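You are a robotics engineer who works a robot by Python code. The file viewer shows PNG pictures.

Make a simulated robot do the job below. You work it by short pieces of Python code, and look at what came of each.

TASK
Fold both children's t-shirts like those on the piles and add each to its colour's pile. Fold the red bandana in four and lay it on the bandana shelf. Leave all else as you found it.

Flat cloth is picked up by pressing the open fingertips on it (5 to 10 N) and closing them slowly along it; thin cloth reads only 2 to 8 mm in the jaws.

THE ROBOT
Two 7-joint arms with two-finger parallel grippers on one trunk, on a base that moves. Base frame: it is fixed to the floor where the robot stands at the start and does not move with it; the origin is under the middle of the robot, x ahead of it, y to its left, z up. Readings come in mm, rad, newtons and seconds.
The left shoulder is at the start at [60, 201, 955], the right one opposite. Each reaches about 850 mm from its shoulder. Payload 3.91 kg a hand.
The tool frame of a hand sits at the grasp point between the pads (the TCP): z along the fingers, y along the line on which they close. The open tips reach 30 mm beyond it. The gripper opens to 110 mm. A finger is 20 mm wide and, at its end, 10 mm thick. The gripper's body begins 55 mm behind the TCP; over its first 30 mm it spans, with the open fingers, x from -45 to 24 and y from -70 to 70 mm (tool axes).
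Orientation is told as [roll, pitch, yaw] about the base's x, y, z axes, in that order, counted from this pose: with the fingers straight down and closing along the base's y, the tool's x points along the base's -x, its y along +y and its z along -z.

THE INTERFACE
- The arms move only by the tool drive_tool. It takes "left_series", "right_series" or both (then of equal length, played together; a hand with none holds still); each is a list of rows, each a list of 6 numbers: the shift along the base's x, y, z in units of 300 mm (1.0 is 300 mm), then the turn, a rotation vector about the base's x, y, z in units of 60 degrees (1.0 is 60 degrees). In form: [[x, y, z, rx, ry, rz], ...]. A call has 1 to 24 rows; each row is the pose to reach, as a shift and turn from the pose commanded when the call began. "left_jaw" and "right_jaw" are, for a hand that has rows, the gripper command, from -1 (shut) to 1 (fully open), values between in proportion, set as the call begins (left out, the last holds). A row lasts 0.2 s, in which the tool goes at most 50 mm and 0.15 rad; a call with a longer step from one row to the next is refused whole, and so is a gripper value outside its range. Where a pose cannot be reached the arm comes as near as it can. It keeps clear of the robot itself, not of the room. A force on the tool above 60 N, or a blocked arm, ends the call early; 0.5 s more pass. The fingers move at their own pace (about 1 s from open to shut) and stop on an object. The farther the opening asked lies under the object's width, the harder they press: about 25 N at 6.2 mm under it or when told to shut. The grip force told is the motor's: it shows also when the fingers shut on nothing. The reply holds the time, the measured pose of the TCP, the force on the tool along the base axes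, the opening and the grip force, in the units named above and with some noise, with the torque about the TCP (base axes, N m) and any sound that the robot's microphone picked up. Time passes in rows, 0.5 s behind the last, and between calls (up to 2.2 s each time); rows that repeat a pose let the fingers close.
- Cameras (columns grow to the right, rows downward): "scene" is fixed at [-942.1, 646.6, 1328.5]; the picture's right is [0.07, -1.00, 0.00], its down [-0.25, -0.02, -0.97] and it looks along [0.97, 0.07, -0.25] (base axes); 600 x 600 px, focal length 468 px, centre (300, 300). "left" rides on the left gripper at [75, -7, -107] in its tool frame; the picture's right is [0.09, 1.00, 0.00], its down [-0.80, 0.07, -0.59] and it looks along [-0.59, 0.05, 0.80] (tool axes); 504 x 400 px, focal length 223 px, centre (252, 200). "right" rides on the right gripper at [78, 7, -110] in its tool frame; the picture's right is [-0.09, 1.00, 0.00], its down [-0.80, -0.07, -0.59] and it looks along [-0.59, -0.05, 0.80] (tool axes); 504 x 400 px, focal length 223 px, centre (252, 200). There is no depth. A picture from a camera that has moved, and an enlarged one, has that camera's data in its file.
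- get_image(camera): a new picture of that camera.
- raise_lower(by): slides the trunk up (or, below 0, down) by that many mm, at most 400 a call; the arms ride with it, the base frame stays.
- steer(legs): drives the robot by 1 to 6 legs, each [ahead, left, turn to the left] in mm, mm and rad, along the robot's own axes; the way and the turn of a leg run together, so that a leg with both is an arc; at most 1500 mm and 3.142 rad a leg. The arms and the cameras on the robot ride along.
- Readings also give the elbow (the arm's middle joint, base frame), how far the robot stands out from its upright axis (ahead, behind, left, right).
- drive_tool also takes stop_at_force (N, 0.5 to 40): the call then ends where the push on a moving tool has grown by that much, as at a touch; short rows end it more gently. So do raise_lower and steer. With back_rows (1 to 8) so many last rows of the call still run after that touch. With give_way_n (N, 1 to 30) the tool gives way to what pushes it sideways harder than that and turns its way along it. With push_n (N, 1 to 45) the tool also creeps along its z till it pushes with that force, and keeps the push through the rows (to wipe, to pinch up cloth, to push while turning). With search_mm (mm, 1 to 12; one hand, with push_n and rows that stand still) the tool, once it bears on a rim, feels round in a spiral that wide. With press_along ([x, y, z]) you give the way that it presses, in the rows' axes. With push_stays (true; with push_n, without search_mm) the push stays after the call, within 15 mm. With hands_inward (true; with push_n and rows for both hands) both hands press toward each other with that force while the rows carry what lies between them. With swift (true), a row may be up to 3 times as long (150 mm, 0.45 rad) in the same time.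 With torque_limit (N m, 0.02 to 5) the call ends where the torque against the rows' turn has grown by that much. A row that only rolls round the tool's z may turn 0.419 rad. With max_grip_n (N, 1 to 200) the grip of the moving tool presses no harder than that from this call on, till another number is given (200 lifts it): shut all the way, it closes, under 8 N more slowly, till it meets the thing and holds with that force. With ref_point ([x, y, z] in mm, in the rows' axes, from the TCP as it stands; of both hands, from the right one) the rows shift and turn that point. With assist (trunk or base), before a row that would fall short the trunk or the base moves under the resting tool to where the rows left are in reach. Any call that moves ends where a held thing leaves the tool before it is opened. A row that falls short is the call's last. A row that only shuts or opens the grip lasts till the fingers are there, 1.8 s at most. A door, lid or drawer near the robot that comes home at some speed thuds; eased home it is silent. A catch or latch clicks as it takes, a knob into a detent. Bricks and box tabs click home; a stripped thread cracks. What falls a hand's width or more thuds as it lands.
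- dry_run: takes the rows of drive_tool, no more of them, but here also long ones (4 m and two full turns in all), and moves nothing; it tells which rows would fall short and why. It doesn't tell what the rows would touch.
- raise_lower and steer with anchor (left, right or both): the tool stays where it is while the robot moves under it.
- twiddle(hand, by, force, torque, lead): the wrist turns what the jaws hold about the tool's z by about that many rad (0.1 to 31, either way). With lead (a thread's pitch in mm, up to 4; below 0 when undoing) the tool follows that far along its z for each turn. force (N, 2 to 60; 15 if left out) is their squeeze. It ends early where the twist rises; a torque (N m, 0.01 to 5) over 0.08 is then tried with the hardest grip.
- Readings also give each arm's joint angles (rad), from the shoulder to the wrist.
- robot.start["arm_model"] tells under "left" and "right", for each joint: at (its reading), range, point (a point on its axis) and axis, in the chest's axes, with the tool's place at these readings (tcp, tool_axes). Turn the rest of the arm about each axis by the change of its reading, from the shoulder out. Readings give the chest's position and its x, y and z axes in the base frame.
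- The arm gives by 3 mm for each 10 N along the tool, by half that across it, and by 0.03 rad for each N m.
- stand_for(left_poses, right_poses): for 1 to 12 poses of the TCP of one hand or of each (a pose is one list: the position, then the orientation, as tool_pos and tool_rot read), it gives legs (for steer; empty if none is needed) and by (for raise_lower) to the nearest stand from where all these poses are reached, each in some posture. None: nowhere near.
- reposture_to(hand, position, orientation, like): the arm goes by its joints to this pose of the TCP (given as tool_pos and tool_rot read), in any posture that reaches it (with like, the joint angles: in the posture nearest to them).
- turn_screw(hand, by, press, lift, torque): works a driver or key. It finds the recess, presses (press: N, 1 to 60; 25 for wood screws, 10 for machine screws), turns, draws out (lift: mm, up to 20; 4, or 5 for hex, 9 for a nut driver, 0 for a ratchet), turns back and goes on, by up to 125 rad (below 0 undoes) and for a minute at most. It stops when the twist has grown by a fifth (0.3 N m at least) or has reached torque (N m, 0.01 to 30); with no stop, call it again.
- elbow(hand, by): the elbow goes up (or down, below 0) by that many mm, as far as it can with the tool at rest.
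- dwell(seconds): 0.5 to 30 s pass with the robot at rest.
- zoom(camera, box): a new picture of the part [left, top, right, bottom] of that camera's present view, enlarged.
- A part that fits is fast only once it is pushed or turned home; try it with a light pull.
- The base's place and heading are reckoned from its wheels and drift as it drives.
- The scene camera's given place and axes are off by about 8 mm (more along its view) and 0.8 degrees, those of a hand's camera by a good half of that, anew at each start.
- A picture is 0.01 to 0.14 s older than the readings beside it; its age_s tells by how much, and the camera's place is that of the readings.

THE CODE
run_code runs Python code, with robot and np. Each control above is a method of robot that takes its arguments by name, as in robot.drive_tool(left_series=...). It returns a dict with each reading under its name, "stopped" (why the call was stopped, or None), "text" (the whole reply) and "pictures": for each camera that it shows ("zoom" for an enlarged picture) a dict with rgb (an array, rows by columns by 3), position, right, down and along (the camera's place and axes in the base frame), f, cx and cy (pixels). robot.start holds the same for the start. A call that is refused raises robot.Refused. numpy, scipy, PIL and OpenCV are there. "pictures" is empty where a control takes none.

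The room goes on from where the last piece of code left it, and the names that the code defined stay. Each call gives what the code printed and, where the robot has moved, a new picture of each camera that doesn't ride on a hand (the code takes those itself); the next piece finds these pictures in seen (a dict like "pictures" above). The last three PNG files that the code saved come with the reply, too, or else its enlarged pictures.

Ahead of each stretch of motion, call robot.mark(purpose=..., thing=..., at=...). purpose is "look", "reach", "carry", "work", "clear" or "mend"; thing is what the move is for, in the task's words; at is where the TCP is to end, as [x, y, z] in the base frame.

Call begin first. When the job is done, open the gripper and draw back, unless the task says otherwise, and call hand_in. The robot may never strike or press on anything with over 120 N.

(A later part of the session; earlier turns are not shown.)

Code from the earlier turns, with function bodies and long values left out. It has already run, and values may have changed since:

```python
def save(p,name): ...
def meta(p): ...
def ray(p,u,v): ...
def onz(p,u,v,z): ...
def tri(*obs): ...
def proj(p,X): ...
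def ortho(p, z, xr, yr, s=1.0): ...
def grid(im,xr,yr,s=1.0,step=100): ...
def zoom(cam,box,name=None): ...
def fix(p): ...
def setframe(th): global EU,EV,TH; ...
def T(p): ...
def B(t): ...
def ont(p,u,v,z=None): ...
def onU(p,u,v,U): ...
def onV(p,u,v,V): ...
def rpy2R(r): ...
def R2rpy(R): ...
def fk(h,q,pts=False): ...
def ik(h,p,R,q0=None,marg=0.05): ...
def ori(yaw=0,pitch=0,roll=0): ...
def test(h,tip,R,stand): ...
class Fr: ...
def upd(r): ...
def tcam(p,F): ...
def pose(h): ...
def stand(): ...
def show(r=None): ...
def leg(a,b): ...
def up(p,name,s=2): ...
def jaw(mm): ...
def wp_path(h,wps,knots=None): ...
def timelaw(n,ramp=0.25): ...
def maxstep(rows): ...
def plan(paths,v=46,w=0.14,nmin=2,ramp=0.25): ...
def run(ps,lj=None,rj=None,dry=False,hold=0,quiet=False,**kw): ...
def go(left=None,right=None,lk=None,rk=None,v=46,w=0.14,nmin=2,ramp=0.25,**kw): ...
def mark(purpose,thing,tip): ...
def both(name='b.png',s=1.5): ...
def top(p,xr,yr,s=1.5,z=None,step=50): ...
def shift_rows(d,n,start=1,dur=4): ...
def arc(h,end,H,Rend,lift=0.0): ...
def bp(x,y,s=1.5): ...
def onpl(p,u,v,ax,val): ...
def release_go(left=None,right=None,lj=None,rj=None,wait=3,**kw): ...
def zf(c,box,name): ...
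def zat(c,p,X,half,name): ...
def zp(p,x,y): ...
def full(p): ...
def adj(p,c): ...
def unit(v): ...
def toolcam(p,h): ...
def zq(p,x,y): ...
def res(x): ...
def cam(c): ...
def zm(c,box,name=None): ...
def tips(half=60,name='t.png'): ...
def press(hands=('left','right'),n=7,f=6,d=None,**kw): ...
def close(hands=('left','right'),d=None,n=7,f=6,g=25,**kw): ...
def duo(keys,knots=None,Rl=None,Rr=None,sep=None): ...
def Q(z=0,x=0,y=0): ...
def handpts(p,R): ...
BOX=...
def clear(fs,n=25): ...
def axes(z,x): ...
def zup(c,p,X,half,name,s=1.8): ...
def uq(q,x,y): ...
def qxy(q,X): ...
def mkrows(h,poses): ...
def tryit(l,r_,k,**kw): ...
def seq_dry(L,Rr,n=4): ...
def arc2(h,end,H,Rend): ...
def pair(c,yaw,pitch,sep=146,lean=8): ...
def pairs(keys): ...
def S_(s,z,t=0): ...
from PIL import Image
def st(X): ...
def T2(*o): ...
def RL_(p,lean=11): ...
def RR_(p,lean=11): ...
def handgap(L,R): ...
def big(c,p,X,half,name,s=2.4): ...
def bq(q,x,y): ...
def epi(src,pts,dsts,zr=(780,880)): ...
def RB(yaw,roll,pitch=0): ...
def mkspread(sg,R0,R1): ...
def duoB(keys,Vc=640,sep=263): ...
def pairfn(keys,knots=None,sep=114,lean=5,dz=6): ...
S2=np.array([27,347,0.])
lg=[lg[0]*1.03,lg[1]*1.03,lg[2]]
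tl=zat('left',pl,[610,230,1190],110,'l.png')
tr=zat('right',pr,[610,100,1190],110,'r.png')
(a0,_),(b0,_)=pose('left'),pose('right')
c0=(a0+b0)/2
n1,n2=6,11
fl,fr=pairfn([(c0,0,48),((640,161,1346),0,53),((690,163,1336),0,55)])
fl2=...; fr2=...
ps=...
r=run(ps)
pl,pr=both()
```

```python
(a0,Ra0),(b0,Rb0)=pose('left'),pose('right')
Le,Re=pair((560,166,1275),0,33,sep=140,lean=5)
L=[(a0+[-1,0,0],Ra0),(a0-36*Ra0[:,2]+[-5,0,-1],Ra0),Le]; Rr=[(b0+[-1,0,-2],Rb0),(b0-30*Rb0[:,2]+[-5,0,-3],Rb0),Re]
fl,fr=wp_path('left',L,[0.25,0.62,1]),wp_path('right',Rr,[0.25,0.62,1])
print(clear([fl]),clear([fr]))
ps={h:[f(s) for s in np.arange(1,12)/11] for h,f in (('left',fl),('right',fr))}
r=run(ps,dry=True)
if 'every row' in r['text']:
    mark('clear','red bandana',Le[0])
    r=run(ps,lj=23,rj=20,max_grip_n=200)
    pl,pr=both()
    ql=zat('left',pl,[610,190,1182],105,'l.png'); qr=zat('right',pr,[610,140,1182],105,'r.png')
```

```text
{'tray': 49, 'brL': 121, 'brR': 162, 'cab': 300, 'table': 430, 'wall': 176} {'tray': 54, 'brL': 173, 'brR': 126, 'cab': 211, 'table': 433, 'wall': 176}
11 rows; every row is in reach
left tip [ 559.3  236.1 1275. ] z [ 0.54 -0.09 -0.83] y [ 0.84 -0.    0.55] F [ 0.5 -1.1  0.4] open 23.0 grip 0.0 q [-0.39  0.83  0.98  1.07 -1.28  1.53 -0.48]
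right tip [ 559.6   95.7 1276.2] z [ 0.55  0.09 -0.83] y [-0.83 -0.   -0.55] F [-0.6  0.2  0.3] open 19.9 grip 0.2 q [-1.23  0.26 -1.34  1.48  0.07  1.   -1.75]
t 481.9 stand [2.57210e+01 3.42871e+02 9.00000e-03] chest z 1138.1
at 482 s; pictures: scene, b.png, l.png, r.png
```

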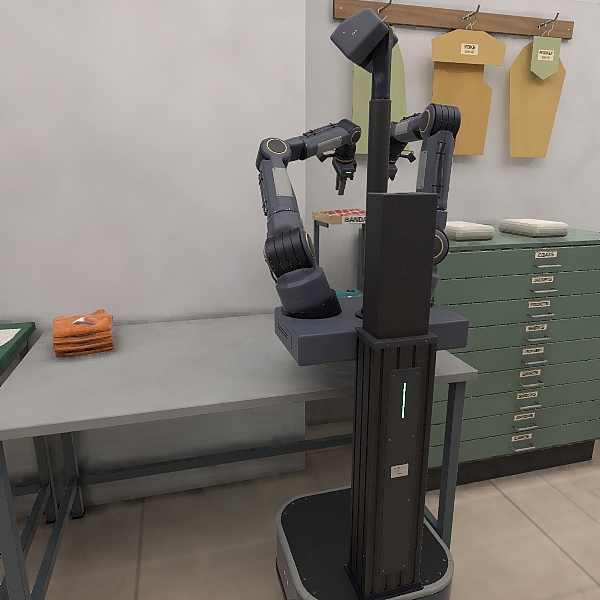

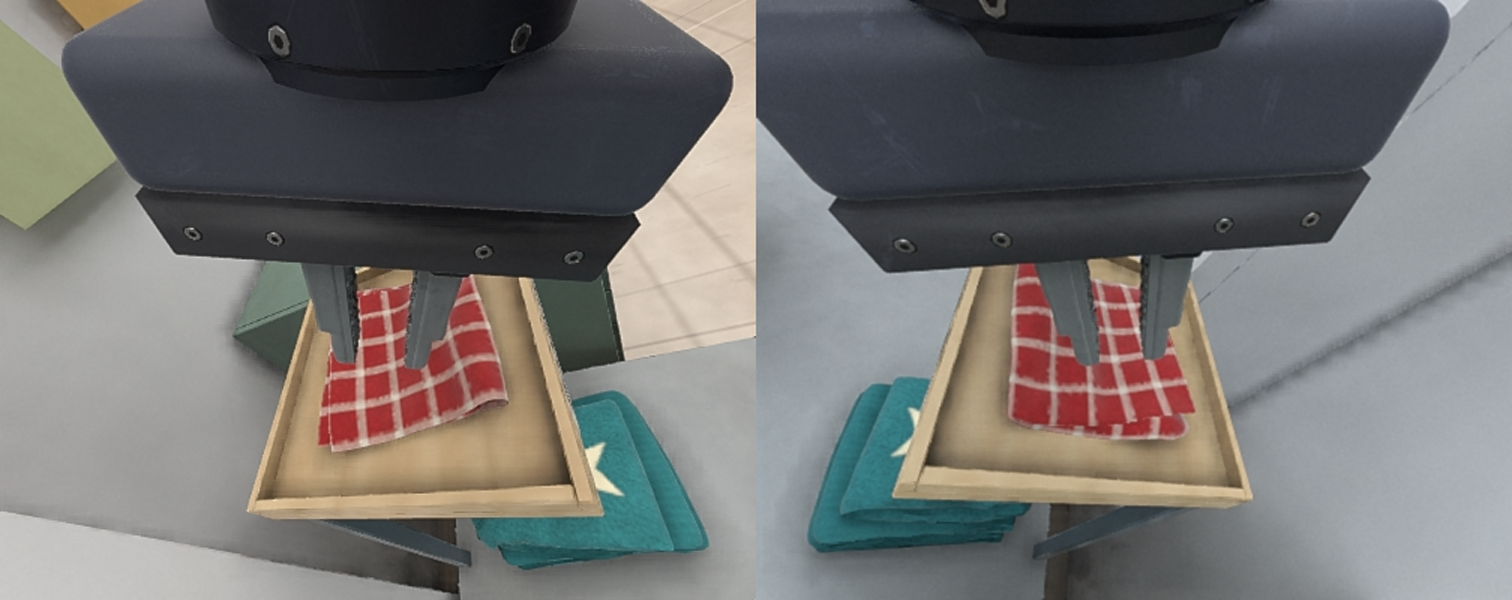

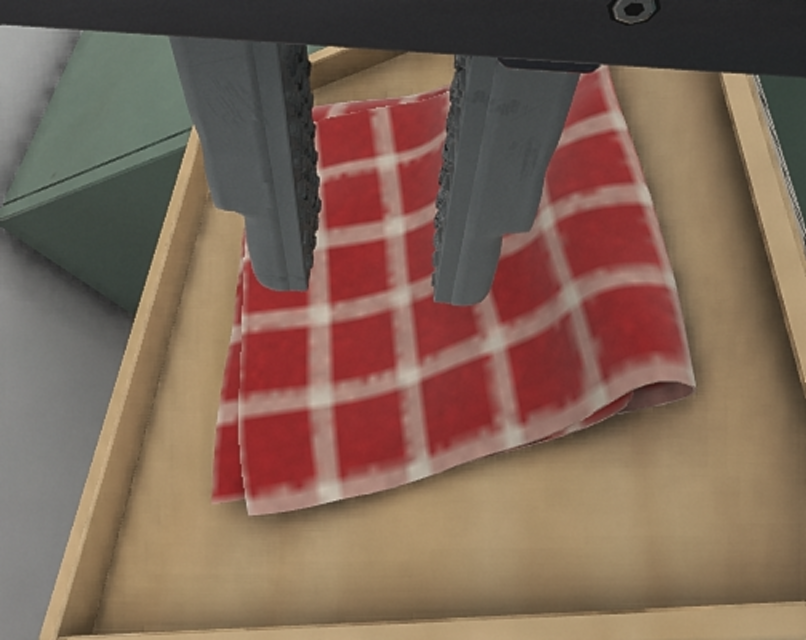

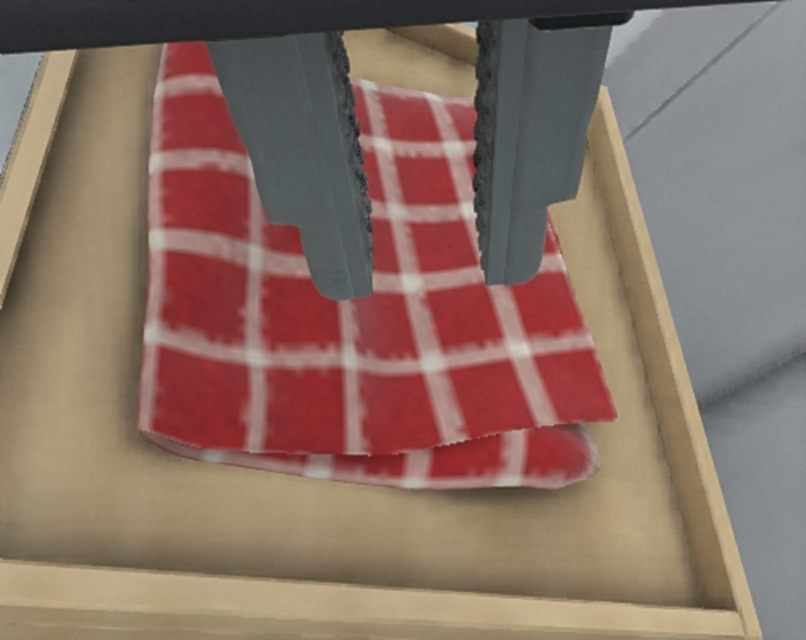

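```python
Image.fromarray(np.hstack([np.array(top(q,(480,740),(40,300),s=2.8,z=1183)) for q in (ql,qr)])).save('o.png')
print('top far-right',tri(zp(qr,618,420),(pl,*bp(0,0))) if 0 else onz(*zp(qr,618,420),1190).round(), 'bottom far-right',onz(*zp(qr,598,470),1180).round(),'near-right',onz(*zp(qr,140,430),1183).round())
print('top far-left',onz(*zp(ql,249,514),1183).round(),'inner',onz(*zp(ql,212,500),1182).round(),'near-left',onz(*zp(ql,694,390),1182).round())
p=cam('scene'); u,v=proj(p,[610,185,1190]); qs=zm('scene',[u-32,v-32,u+32,v+32],'s.png')
```

```text
top far-right [ 688.  114. 1190.] bottom far-right [ 684.  101. 1180.] near-right [ 535.   92. 1183.]
top far-left [ 659.  247. 1183.] inner [ 676.  240. 1182.] near-left [ 523.  230. 1182.]
at 482 s; pictures: o.png, s.png
```

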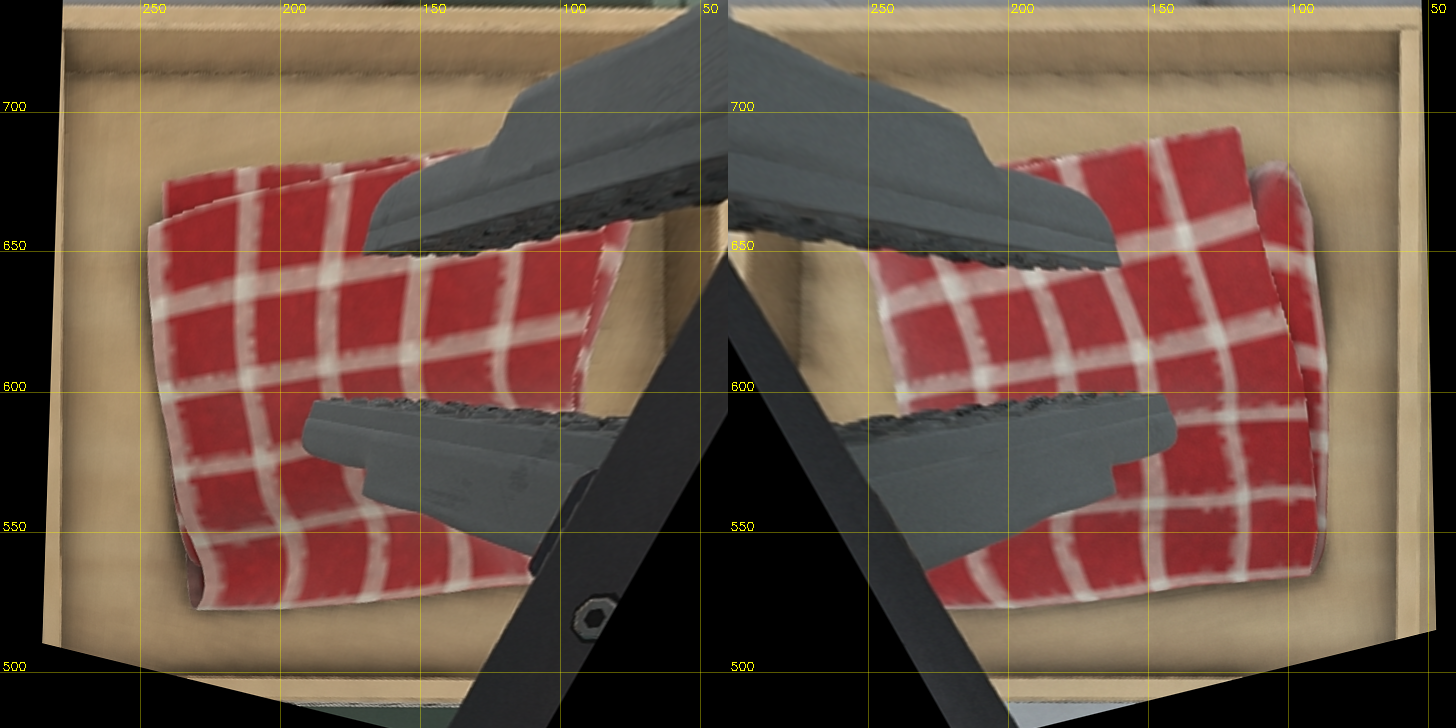

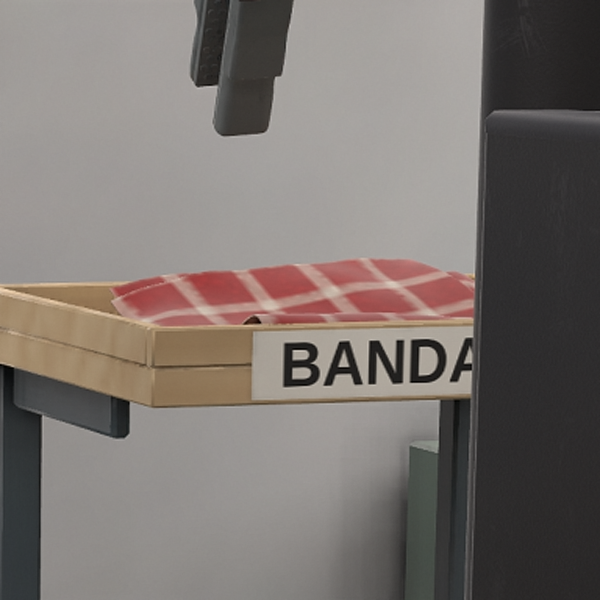

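```python
Rr=[((600,105,1262),ori(45,26,0)),((652,114,1240),ori(0,20,0))]
L=[((470,330,1270),ori(-85,30,-4)),((370,520,1170),ori(-80,20,0))]
fl,fr=wp_path('left',L),wp_path('right',Rr)
print(clear([fl]),clear([fr]),min(handgap(fl(s),fr(s)) for s in np.linspace(0,1,30)))
r=go(left=fl,right=fr,dry=True)
print(test('right',(655,114,1184),ori(0,20,0),(26,343,1139,0)))
if 'every row' in r['text']:
    mark('reach','red bandana: its right edge on the shelf',(655,114,1186))
    r=go(left=fl,right=fr,lj=110,rj=50)
    pr=cam('right'); qr2=zat('right',pr,[630,125,1190],110,'r.png')
```

```text
{'tray': 119, 'brL': 188, 'brR': 227, 'cab': 369, 'table': 445, 'wall': 177} {'tray': 115, 'brL': 163, 'brR': 147, 'cab': 272, 'table': 526, 'wall': 85} 60.38799594850329
14 rows; every row is in reach
(array([-0.23,  0.58, -0.17,  1.08, -0.29,  1.18,  0.11]), np.float64(0.0))
left tip [ 370.8  519.  1169.8] z [ 0.34 -0.   -0.94] y [0.92 0.17 0.34] F [ 0.3 -1.   0.4] open 110.0 grip 0.1 q [ 0.52 -0.31  0.83  2.1  -0.23  1.02 -1.06]
right tip [ 652.7  113.5 1239.6] z [ 0.35  0.   -0.94] y [-0.  1.  0.] F [-0.4  0.   0.1] open 49.9 grip 0.1 q [-0.69  0.82 -1.34  0.94  0.6   1.4  -0.34]
t 485.8 stand [2.57210e+01 3.42871e+02 9.00000e-03] chest z 1138.3
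at 486 s; pictures: scene, r.png
```

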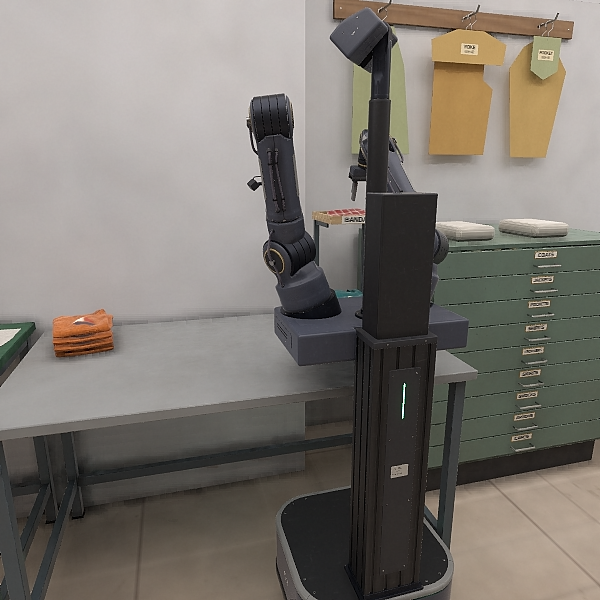

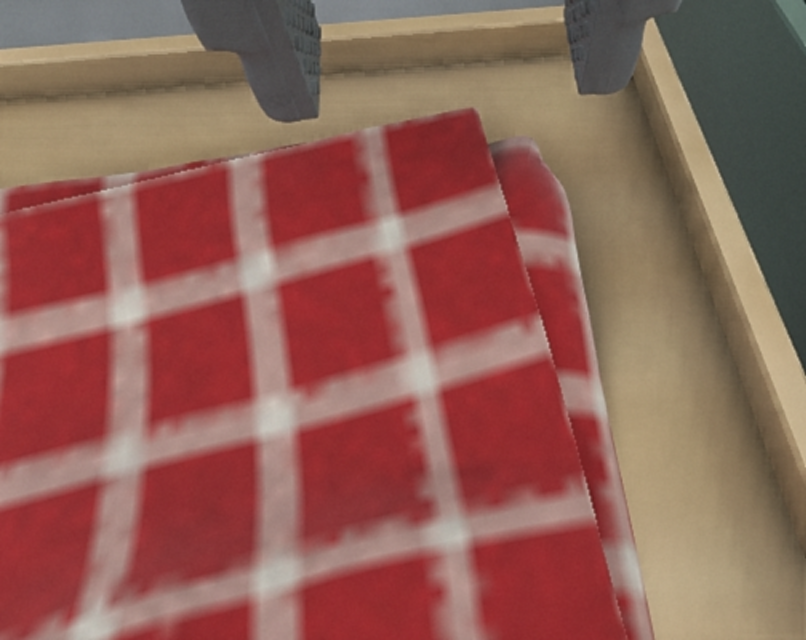

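```python
print('top corner',tri(zp(qr,618,420),zp(qr2,476,108)))
print('top s1',tri(zp(qr,548,423),zp(qr2,503,200)),'top s2',tri(zp(qr,455,442),zp(qr2,545,335)),'top s3',tri(zp(qr,353,453),zp(qr2,592,505)))
print('bottom s1',tri(zp(qr,510,486),zp(qr2,575,248)),'bottom s2',tri(zp(qr,413,487),zp(qr2,602,395)),'corner',tri(zp(qr,598,463),zp(qr2,530,142)))
print('X11',tri(zp(qr,519,348),zp(qr2,388,232)),'X12',tri(zp(qr,430,358),zp(qr2,420,372)))
```

```text
top corner (array([ 671.5,  105.3, 1206.9]), [0.6, 0.6])
top s1 (array([ 645.7,  101.6, 1204.1]), [0.5, 0.5]) top s2 (array([ 619.7,   96.3, 1193.9]), [0.8, 0.8]) top s3 (array([ 591.8,   92.2, 1186.4]), [1.0, 1.0])
bottom s1 (array([ 638.9,   86.7, 1192.8]), [1.5, 1.5]) bottom s2 (array([ 611.5,   86.2, 1184.2]), [1.2, 1.2]) corner (array([ 664.5,   93.2, 1201.5]), [0.3, 0.3])
X11 (array([ 642.9,  127. , 1200. ]), [0.9, 0.9]) X12 (array([ 614.7,  121.4, 1192.9]), [1.4, 1.4])
at 486 s; pictures: none, as the robot has not moved
```

```python
R20=ori(0,20,0)
mark('work','red bandana: square and flatten its right edge',(655,100,1184))
r=go(right=[((655,102,1215),R20),((655,100,1188),R20)],rj=34,v=18)
r=press(('right',),n=5,f=6)
pr=cam('right'); qr3=zat('right',pr,[635,120,1185],130,'r.png')
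```

```text
left tip [ 370.6  519.2 1169.9] z [ 0.34 -0.   -0.94] y [0.92 0.17 0.34] F [ 0.4 -0.9  0.4] open 110.0 grip 0.0 q [ 0.52 -0.31  0.83  2.1  -0.23  1.02 -1.06]
right tip [ 655.   100.7 1187. ] z [ 0.34  0.   -0.94] y [-0.  1.  0.] F [-0.4  0.1  0.5] open 33.9 grip 0.0 q [-0.69  0.85 -1.33  1.09  0.65  1.26 -0.42]
t 486.9 stand [2.58150e+01 3.42837e+02 9.00000e-03] chest z 1138.3
left tip [ 370.7  519.2 1169.8] z [ 0.34 -0.   -0.94] y [0.92 0.17 0.34] F [ 0.4 -0.8  0.5] open 110.0 grip 0.1 q [ 0.52 -0.31  0.83  2.1  -0.23  1.02 -1.06]
right tip [ 654.8  100.6 1186.1] z [ 0.35  0.   -0.94] y [-0.  1.  0.] F [0.8 0.  5.9] open 33.5 grip 0.1 q [-0.69  0.84 -1.33  1.1   0.65  1.25 -0.42]
t 488.2 stand [2.58150e+01 3.42837e+02 9.00000e-03] chest z 1138.3
at 488 s; pictures: scene, r.png
```

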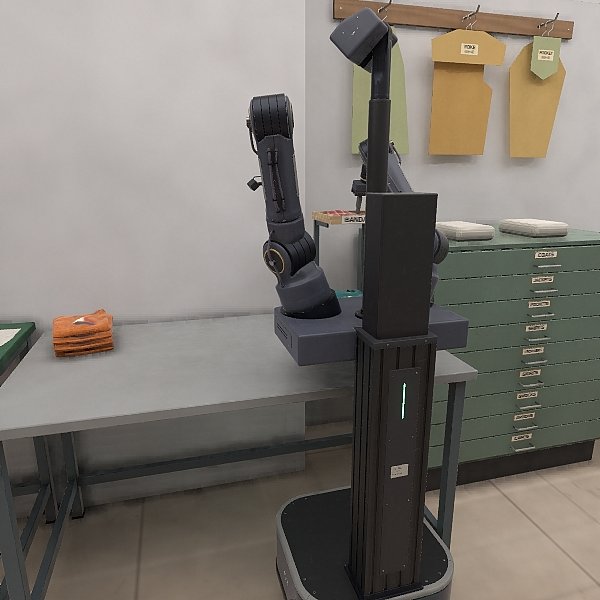

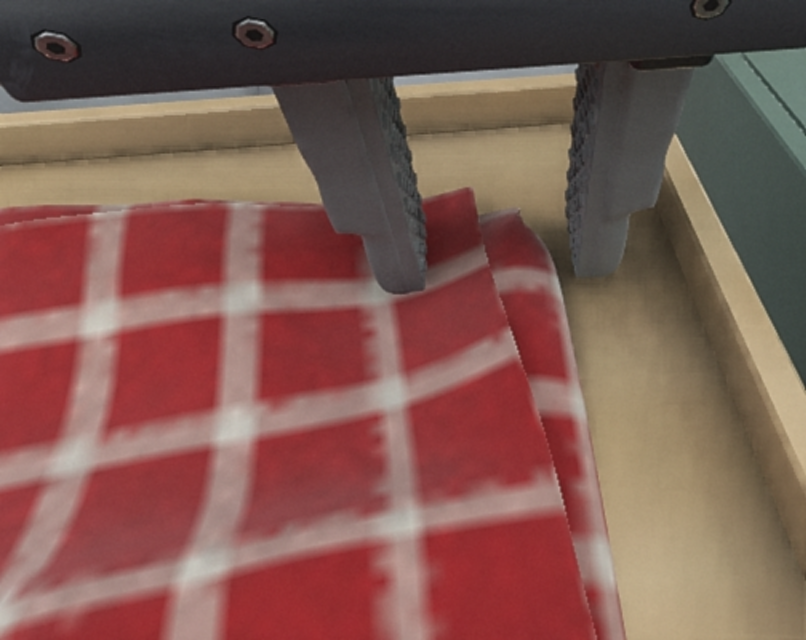

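```python
r=upd(robot.drive_tool(right_series=shift_rows([1,-7,0],5,0,3),right_jaw=jaw(20),push_n=6,press_along=[0,0,-1])); show(r)
pr=cam('right'); qr3=zat('right',pr,[635,135,1185],150,'r.png')
```

```text
left tip [ 370.5  519.5 1169.9] z [ 0.34 -0.   -0.94] y [0.92 0.17 0.34] F [ 0.5 -0.8  0.4] open 110.0 grip 0.1 q [ 0.52 -0.31  0.83  2.1  -0.23  1.02 -1.06]
right tip [ 655.5   95.5 1186. ] z [ 0.34  0.   -0.94] y [-0.  1.  0.] F [-0.9  1.7  5.8] open 20.3 grip 1.5 q [-0.67  0.84 -1.32  1.08  0.65  1.27 -0.43]
t 489.5 stand [2.57210e+01 3.42871e+02 9.00000e-03] chest z 1138.3
at 490 s; pictures: scene, r.png
```

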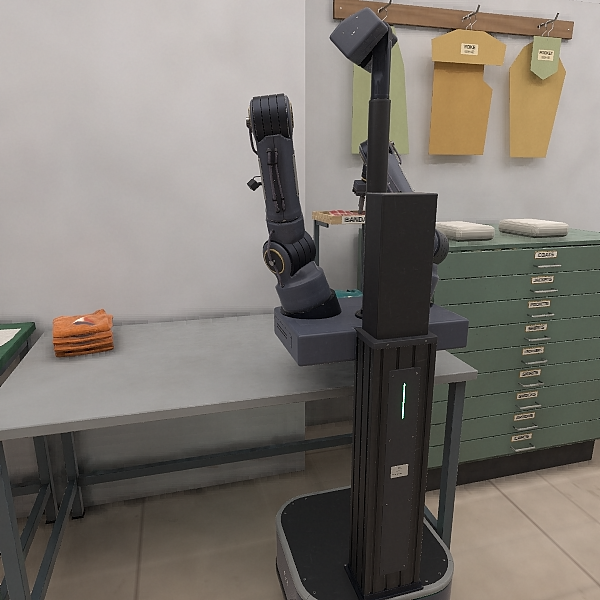

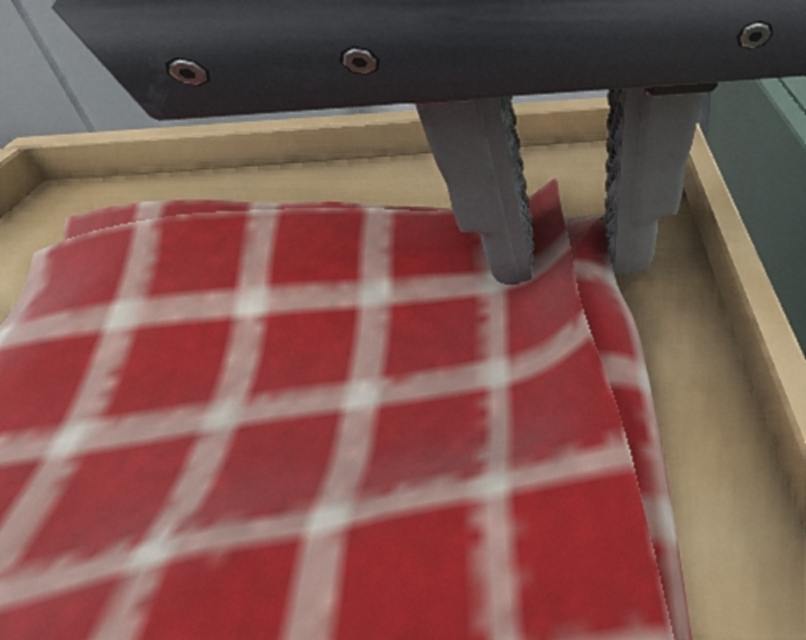

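```python
r=go(right=[((654,96,1205),R20),((650,100,1240),R20)],v=20)
pr=cam('right'); qr4=zat('right',pr,[625,150,1185],150,'r.png')
Image.fromarray(np.array(top(pr,(480,740),(40,300),s=2.8,z=1183))).save('o.png')
p=cam('scene'); u,v=proj(p,[610,185,1190]); qs=zm('scene',[u-32,v-32,u+32,v+32],'s.png')
```

```text
left tip [ 370.7  519.  1170. ] z [ 0.34 -0.   -0.94] y [0.92 0.17 0.34] F [ 0.3 -0.9  0.3] open 110.0 grip 0.0 q [ 0.52 -0.31  0.83  2.1  -0.23  1.02 -1.06]
right tip [ 650.2   97.3 1237.1] z [ 0.34 -0.   -0.94] y [ 0.  1. -0.] F [-0.3  0.1  0. ] open 19.9 grip 0.0 q [-0.67  0.8  -1.34  0.95  0.6   1.4  -0.36]
t 490.9 stand [2.58150e+01 3.42837e+02 9.00000e-03] chest z 1138.3
at 491 s; pictures: scene, r.png, o.png, s.png
```

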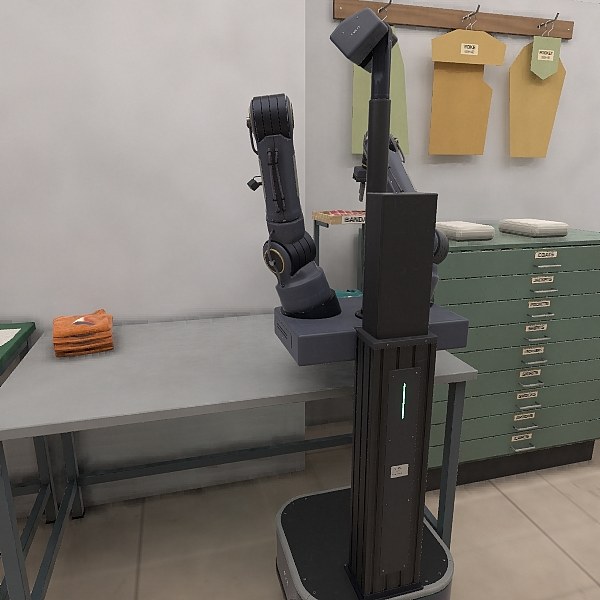

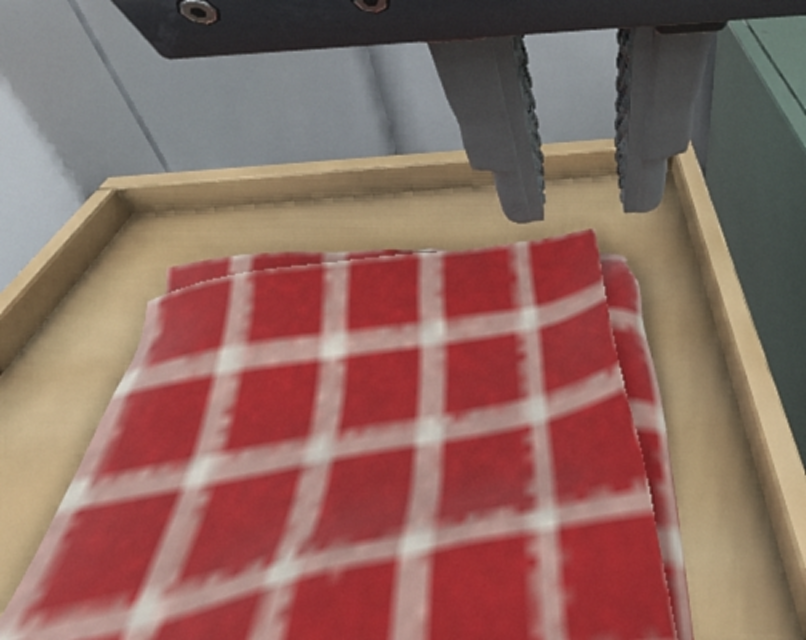

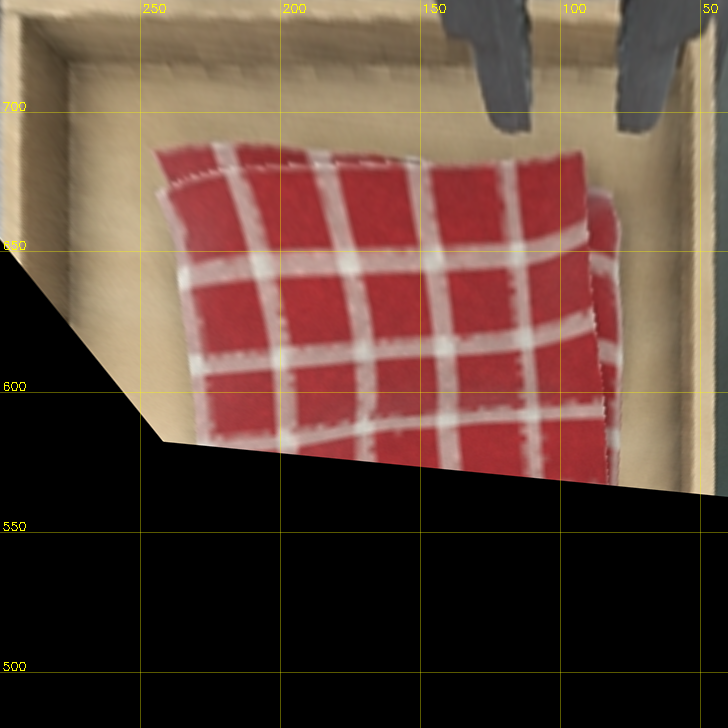

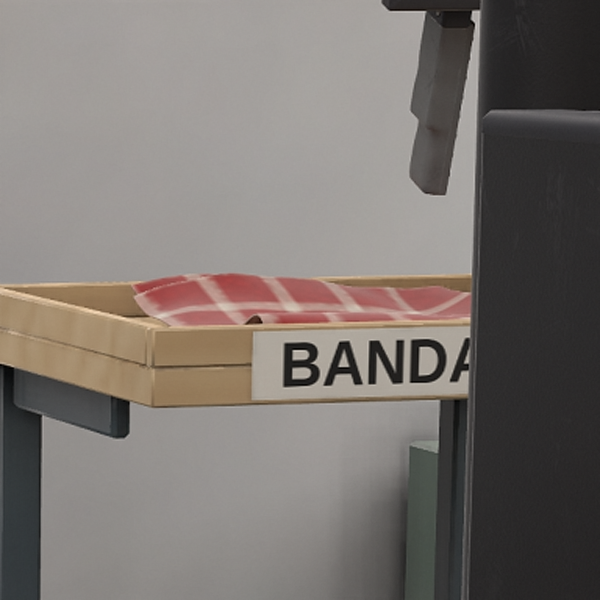

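```python
R25=ori(0,20,5)
r=go(right=[((654,97,1212),R25),((655,96,1187),R25)],rj=34,v=18)
r=press(('right',),n=4,f=6)
pr=cam('right'); qr3=zat('right',pr,[635,125,1185],130,'l.png')
r=upd(robot.drive_tool(right_series=shift_rows([1,-7,0],5,0,3),right_jaw=jaw(22),push_n=6,press_along=[0,0,-1])); show(r)
pr=cam('right'); qr3=zat('right',pr,[635,125,1185],130,'r.png')
```

```text
left tip [ 370.5  519.  1170. ] z [ 0.34 -0.   -0.94] y [0.92 0.17 0.34] F [ 0.3 -1.   0.4] open 110.0 grip 0.1 q [ 0.52 -0.31  0.83  2.1  -0.22  1.02 -1.06]
right tip [ 654.5   96.5 1187.1] z [ 0.34  0.08 -0.94] y [0.   1.   0.09] F [-0.6  0.1  0.2] open 33.5 grip 0.1 q [-0.63  0.82 -1.29  1.08  0.69  1.29 -0.43]
t 492.0 stand [2.57210e+01 3.42871e+02 9.00000e-03] chest z 1138.1
left tip [ 370.4  519.3 1169.8] z [ 0.34 -0.   -0.94] y [0.92 0.17 0.34] F [ 0.3 -1.   0.4] open 110.0 grip 0.0 q [ 0.52 -0.31  0.83  2.1  -0.23  1.02 -1.06]
right tip [ 654.6   96.5 1185.4] z [ 0.35  0.08 -0.94] y [0.   1.   0.08] F [-1.1  0.7  6.5] open 33.5 grip 0.0 q [-0.64  0.82 -1.29  1.09  0.69  1.28 -0.43]
t 492.9 stand [2.57210e+01 3.42871e+02 9.00000e-03] chest z 1138.2
left tip [ 370.4  519.5 1169.9] z [ 0.34 -0.   -0.94] y [0.92 0.17 0.34] F [ 0.2 -0.9  0.5] open 110.0 grip 0.1 q [ 0.52 -0.31  0.83  2.1  -0.23  1.02 -1.06]
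right tip [ 655.4   90.5 1185. ] z [ 0.34  0.08 -0.94] y [0.01 1.   0.09] F [-1.2  1.5  6. ] open 21.1 grip 1.8 q [-0.61  0.81 -1.28  1.08  0.69  1.29 -0.44]
t 494.1 stand [2.57210e+01 3.42871e+02 9.00000e-03] chest z 1138.2
at 494 s; pictures: scene, l.png, r.png
```

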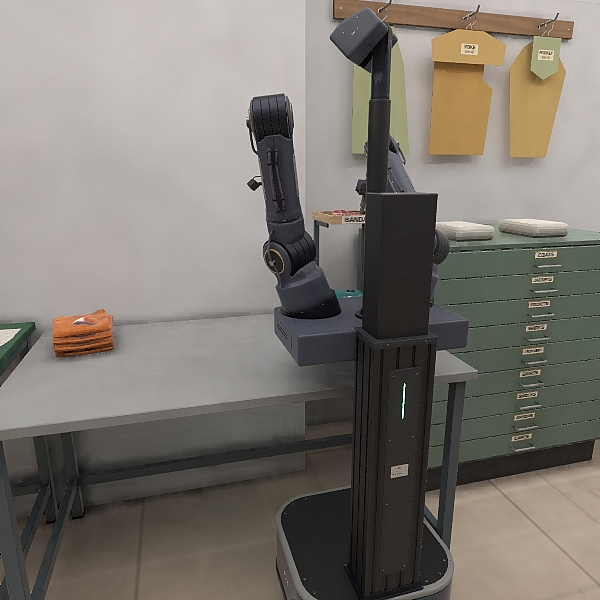

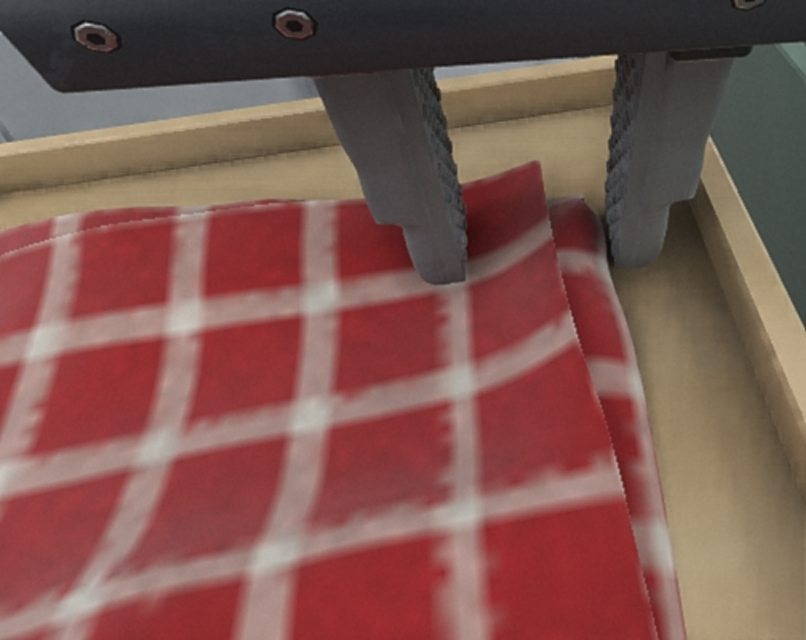

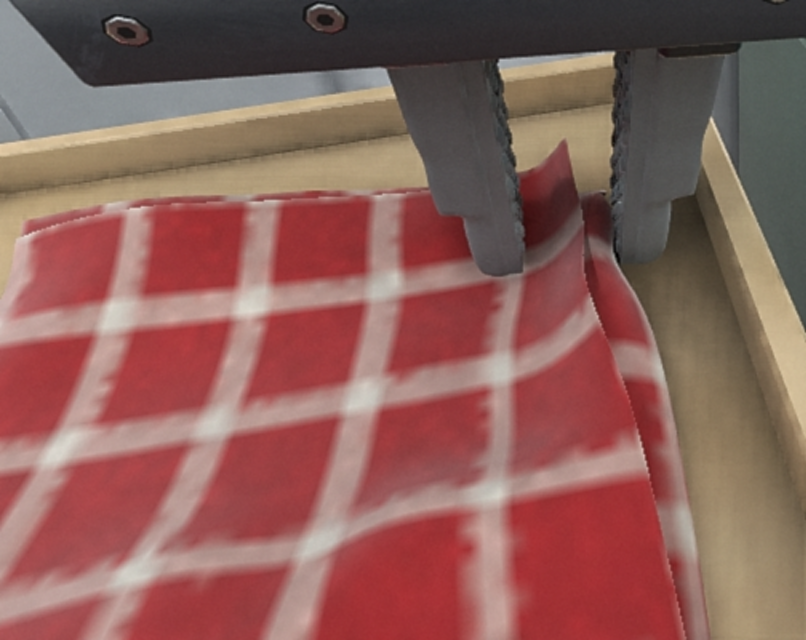

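```python
r=go(right=[((654,91,1204),R25),((640,100,1228),ori(0,20,3))],v=22)
r=go(right=[((600,142,1262),R20)],v=30,rj=105)
pr=cam('right'); qr4=zat('right',pr,[605,150,1185],150,'r.png')
Image.fromarray(np.array(top(pr,(480,740),(40,300),s=2.8,z=1184))).save('o.png')
p=cam('scene'); u,v=proj(p,[610,185,1190]); qs=zm('scene',[u-32,v-32,u+32,v+32],'s.png')
```

```text
left tip [ 370.6  519.2 1169.9] z [ 0.34 -0.   -0.94] y [0.92 0.17 0.34] F [ 0.3 -1.   0.2] open 110.0 grip 0.1 q [ 0.52 -0.31  0.83  2.1  -0.23  1.02 -1.06]
right tip [ 640.1   98.8 1226. ] z [ 0.34  0.05 -0.94] y [-0.    1.    0.05] F [-0.5 -0.1  0.2] open 20.7 grip 0.1 q [-0.68  0.77 -1.32  1.03  0.61  1.37 -0.38]
t 495.2 stand [2.58150e+01 3.42837e+02 9.00000e-03] chest z 1138.1
left tip [ 370.5  519.4 1170.3] z [ 0.34 -0.   -0.94] y [0.92 0.17 0.34] F [ 0.2 -0.9  0.3] open 110.0 grip 0.0 q [ 0.52 -0.31  0.83  2.1  -0.23  1.02 -1.06]
right tip [ 600.1  141.9 1262.1] z [ 0.34 -0.   -0.94] y [ 0.  1. -0.] F [-0.3  0.2  0.1] open 104.9 grip 0.0 q [-0.94  0.75 -1.46  1.12  0.53  1.39 -0.3 ]
t 496.6 stand [2.58150e+01 3.42837e+02 9.00000e-03] chest z 1138.6
at 497 s; pictures: scene, r.png, o.png, s.png
```

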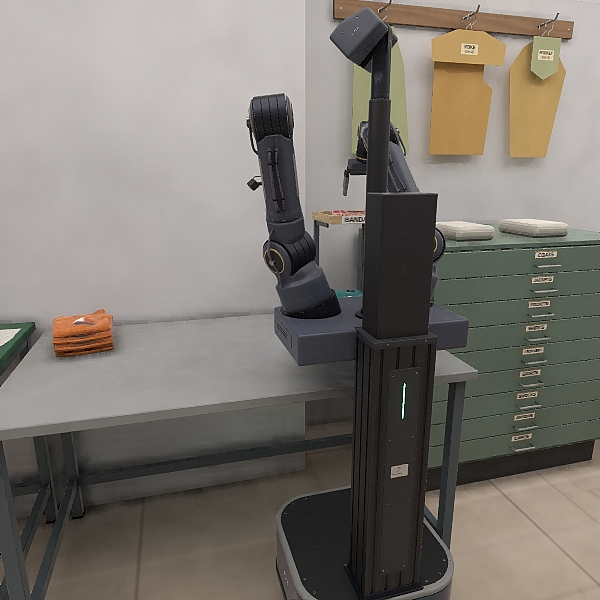

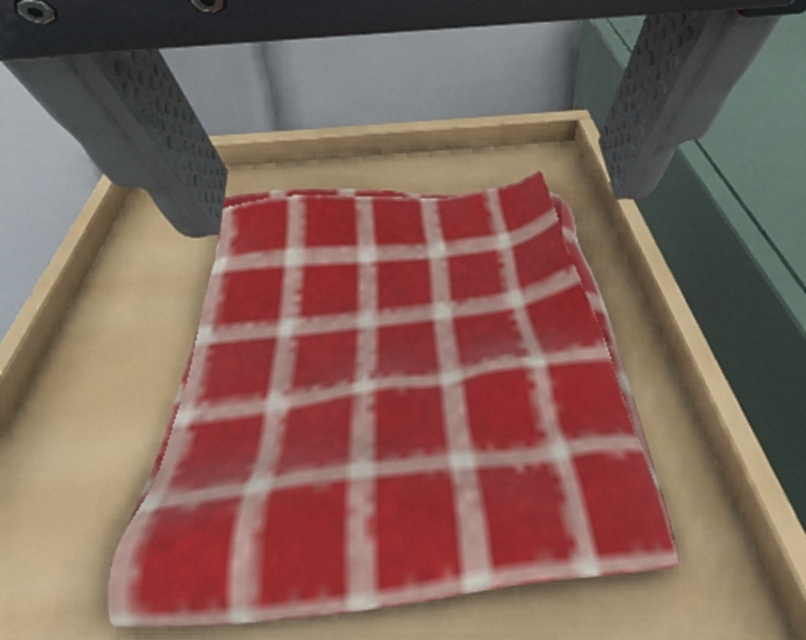

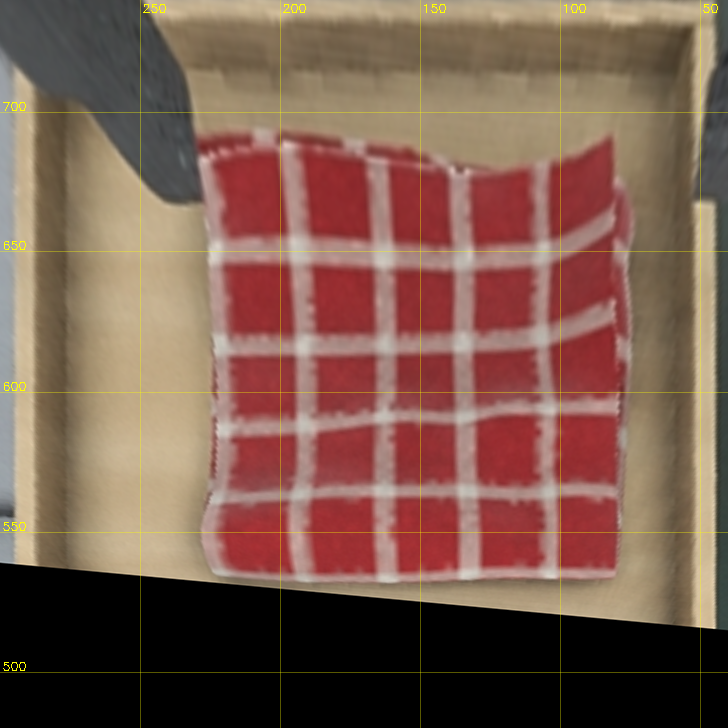

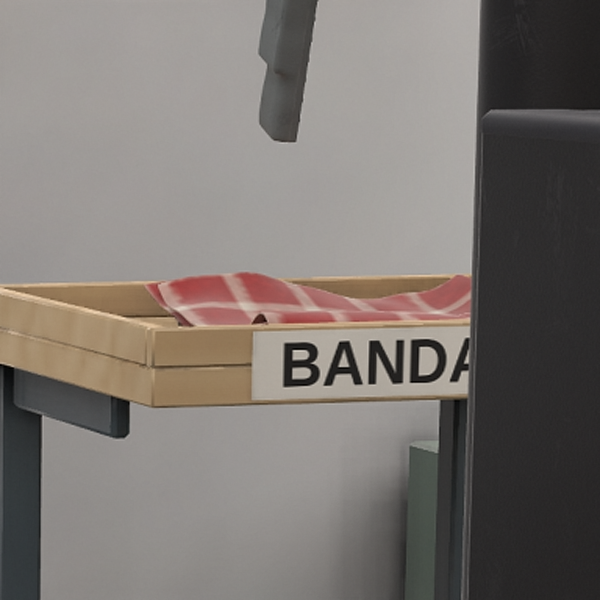

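```python
mark('work','red bandana: pat its far edge flat',(666,143,1186))
r=go(right=[((655,143,1228),R20),((666,143,1205),R20),((666,143,1189),R20)],v=28,rj=100)
r=press(('right',),n=5,f=9)
pr=cam('right'); qr4=zat('right',pr,[640,150,1185],170,'r.png')
p=cam('scene'); u,v=proj(p,[610,185,1190]); qs=zm('scene',[u-32,v-32,u+32,v+32],'s.png')
```

```text
left tip [ 370.2  519.5 1170. ] z [ 0.34 -0.   -0.94] y [0.92 0.17 0.34] F [ 0.3 -1.   0.4] open 110.0 grip 0.0 q [ 0.52 -0.31  0.83  2.1  -0.22  1.02 -1.06]
right tip [ 665.8  144.  1188.9] z [ 0.34 -0.   -0.94] y [-0.  1. -0.] F [-0.5  0.3  0.3] open 100.2 grip 0.0 q [-0.72  0.9  -1.31  1.04  0.64  1.28 -0.32]
t 498.1 stand [2.57210e+01 3.42871e+02 9.00000e-03] chest z 1137.7
left tip [ 370.5  519.7 1170. ] z [ 0.34 -0.   -0.94] y [0.92 0.17 0.34] F [ 0.3 -1.   0.4] open 110.0 grip 0.1 q [ 0.52 -0.31  0.83  2.1  -0.23  1.02 -1.06]
right tip [ 666.1  143.5 1186.8] z [ 0.35  0.   -0.94] y [-0.  1.  0.] F [0.  0.3 8.8] open 100.2 grip 0.3 q [-0.72  0.89 -1.31  1.05  0.64  1.26 -0.32]
t 499.4 stand [2.58150e+01 3.42837e+02 9.00000e-03] chest z 1137.7
at 499 s; pictures: scene, r.png, s.png
```

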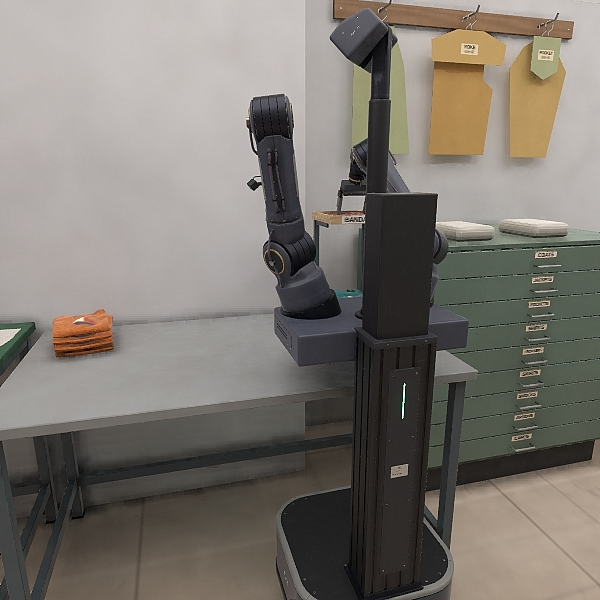

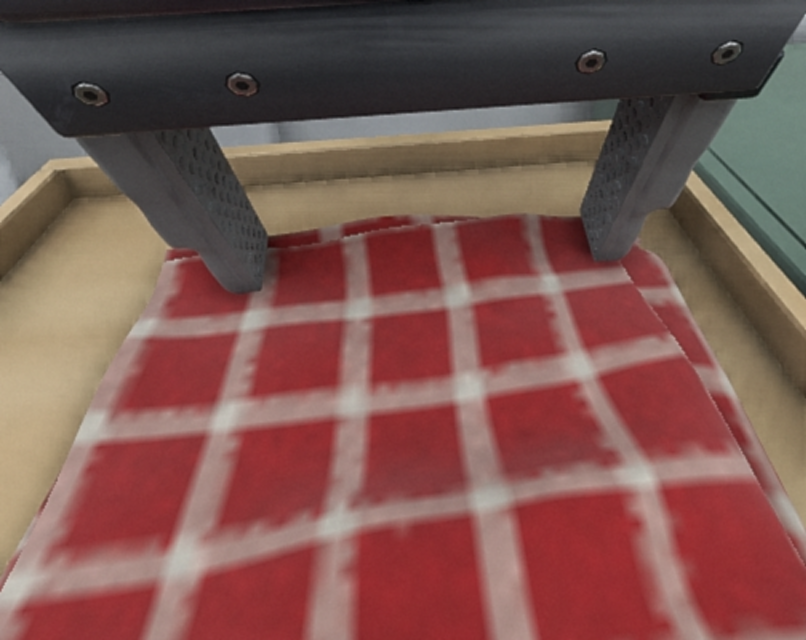

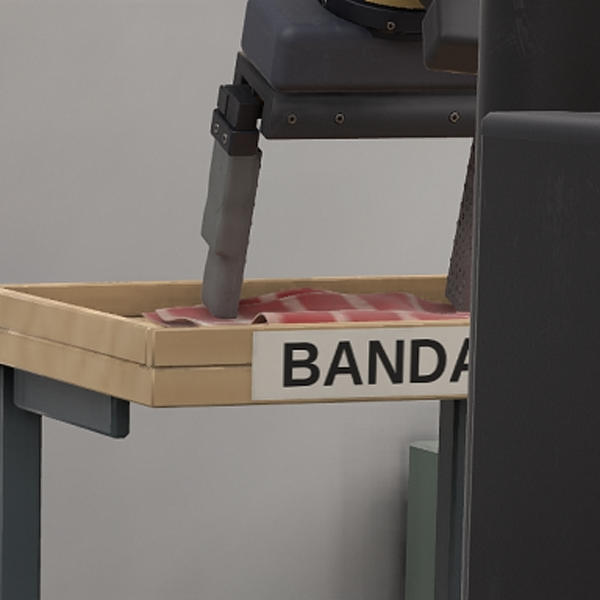

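```python
mark('clear','red bandana',(330,190,1200))
r=go(right=[((662,143,1222),R20),((590,148,1275),R20)],v=36,rj=110)
pr=cam('right'); qr4=zat('right',pr,[605,150,1185],140,'r.png')
Image.fromarray(np.array(top(pr,(480,740),(40,300),s=2.8,z=1184))).save('o.png')
p=cam('scene'); u,v=proj(p,[610,185,1190]); qs=zm('scene',[u-32,v-32,u+32,v+32],'s.png')
```

```text
left tip [ 370.6  519.4 1170.1] z [ 0.34 -0.   -0.94] y [0.92 0.17 0.34] F [ 0.2 -0.8  0.1] open 110.0 grip 0.1 q [ 0.52 -0.31  0.83  2.1  -0.23  1.02 -1.06]
right tip [ 589.4  147.5 1270.3] z [ 0.34 -0.   -0.94] y [ 0.  1. -0.] F [-0.   0.2  0.1] open 110.0 grip 0.2 q [-0.98  0.73 -1.46  1.13  0.49  1.41 -0.28]
t 500.9 stand [2.57210e+01 3.42871e+02 9.00000e-03] chest z 1137.8
at 501 s; pictures: scene, r.png, o.png, s.png
```

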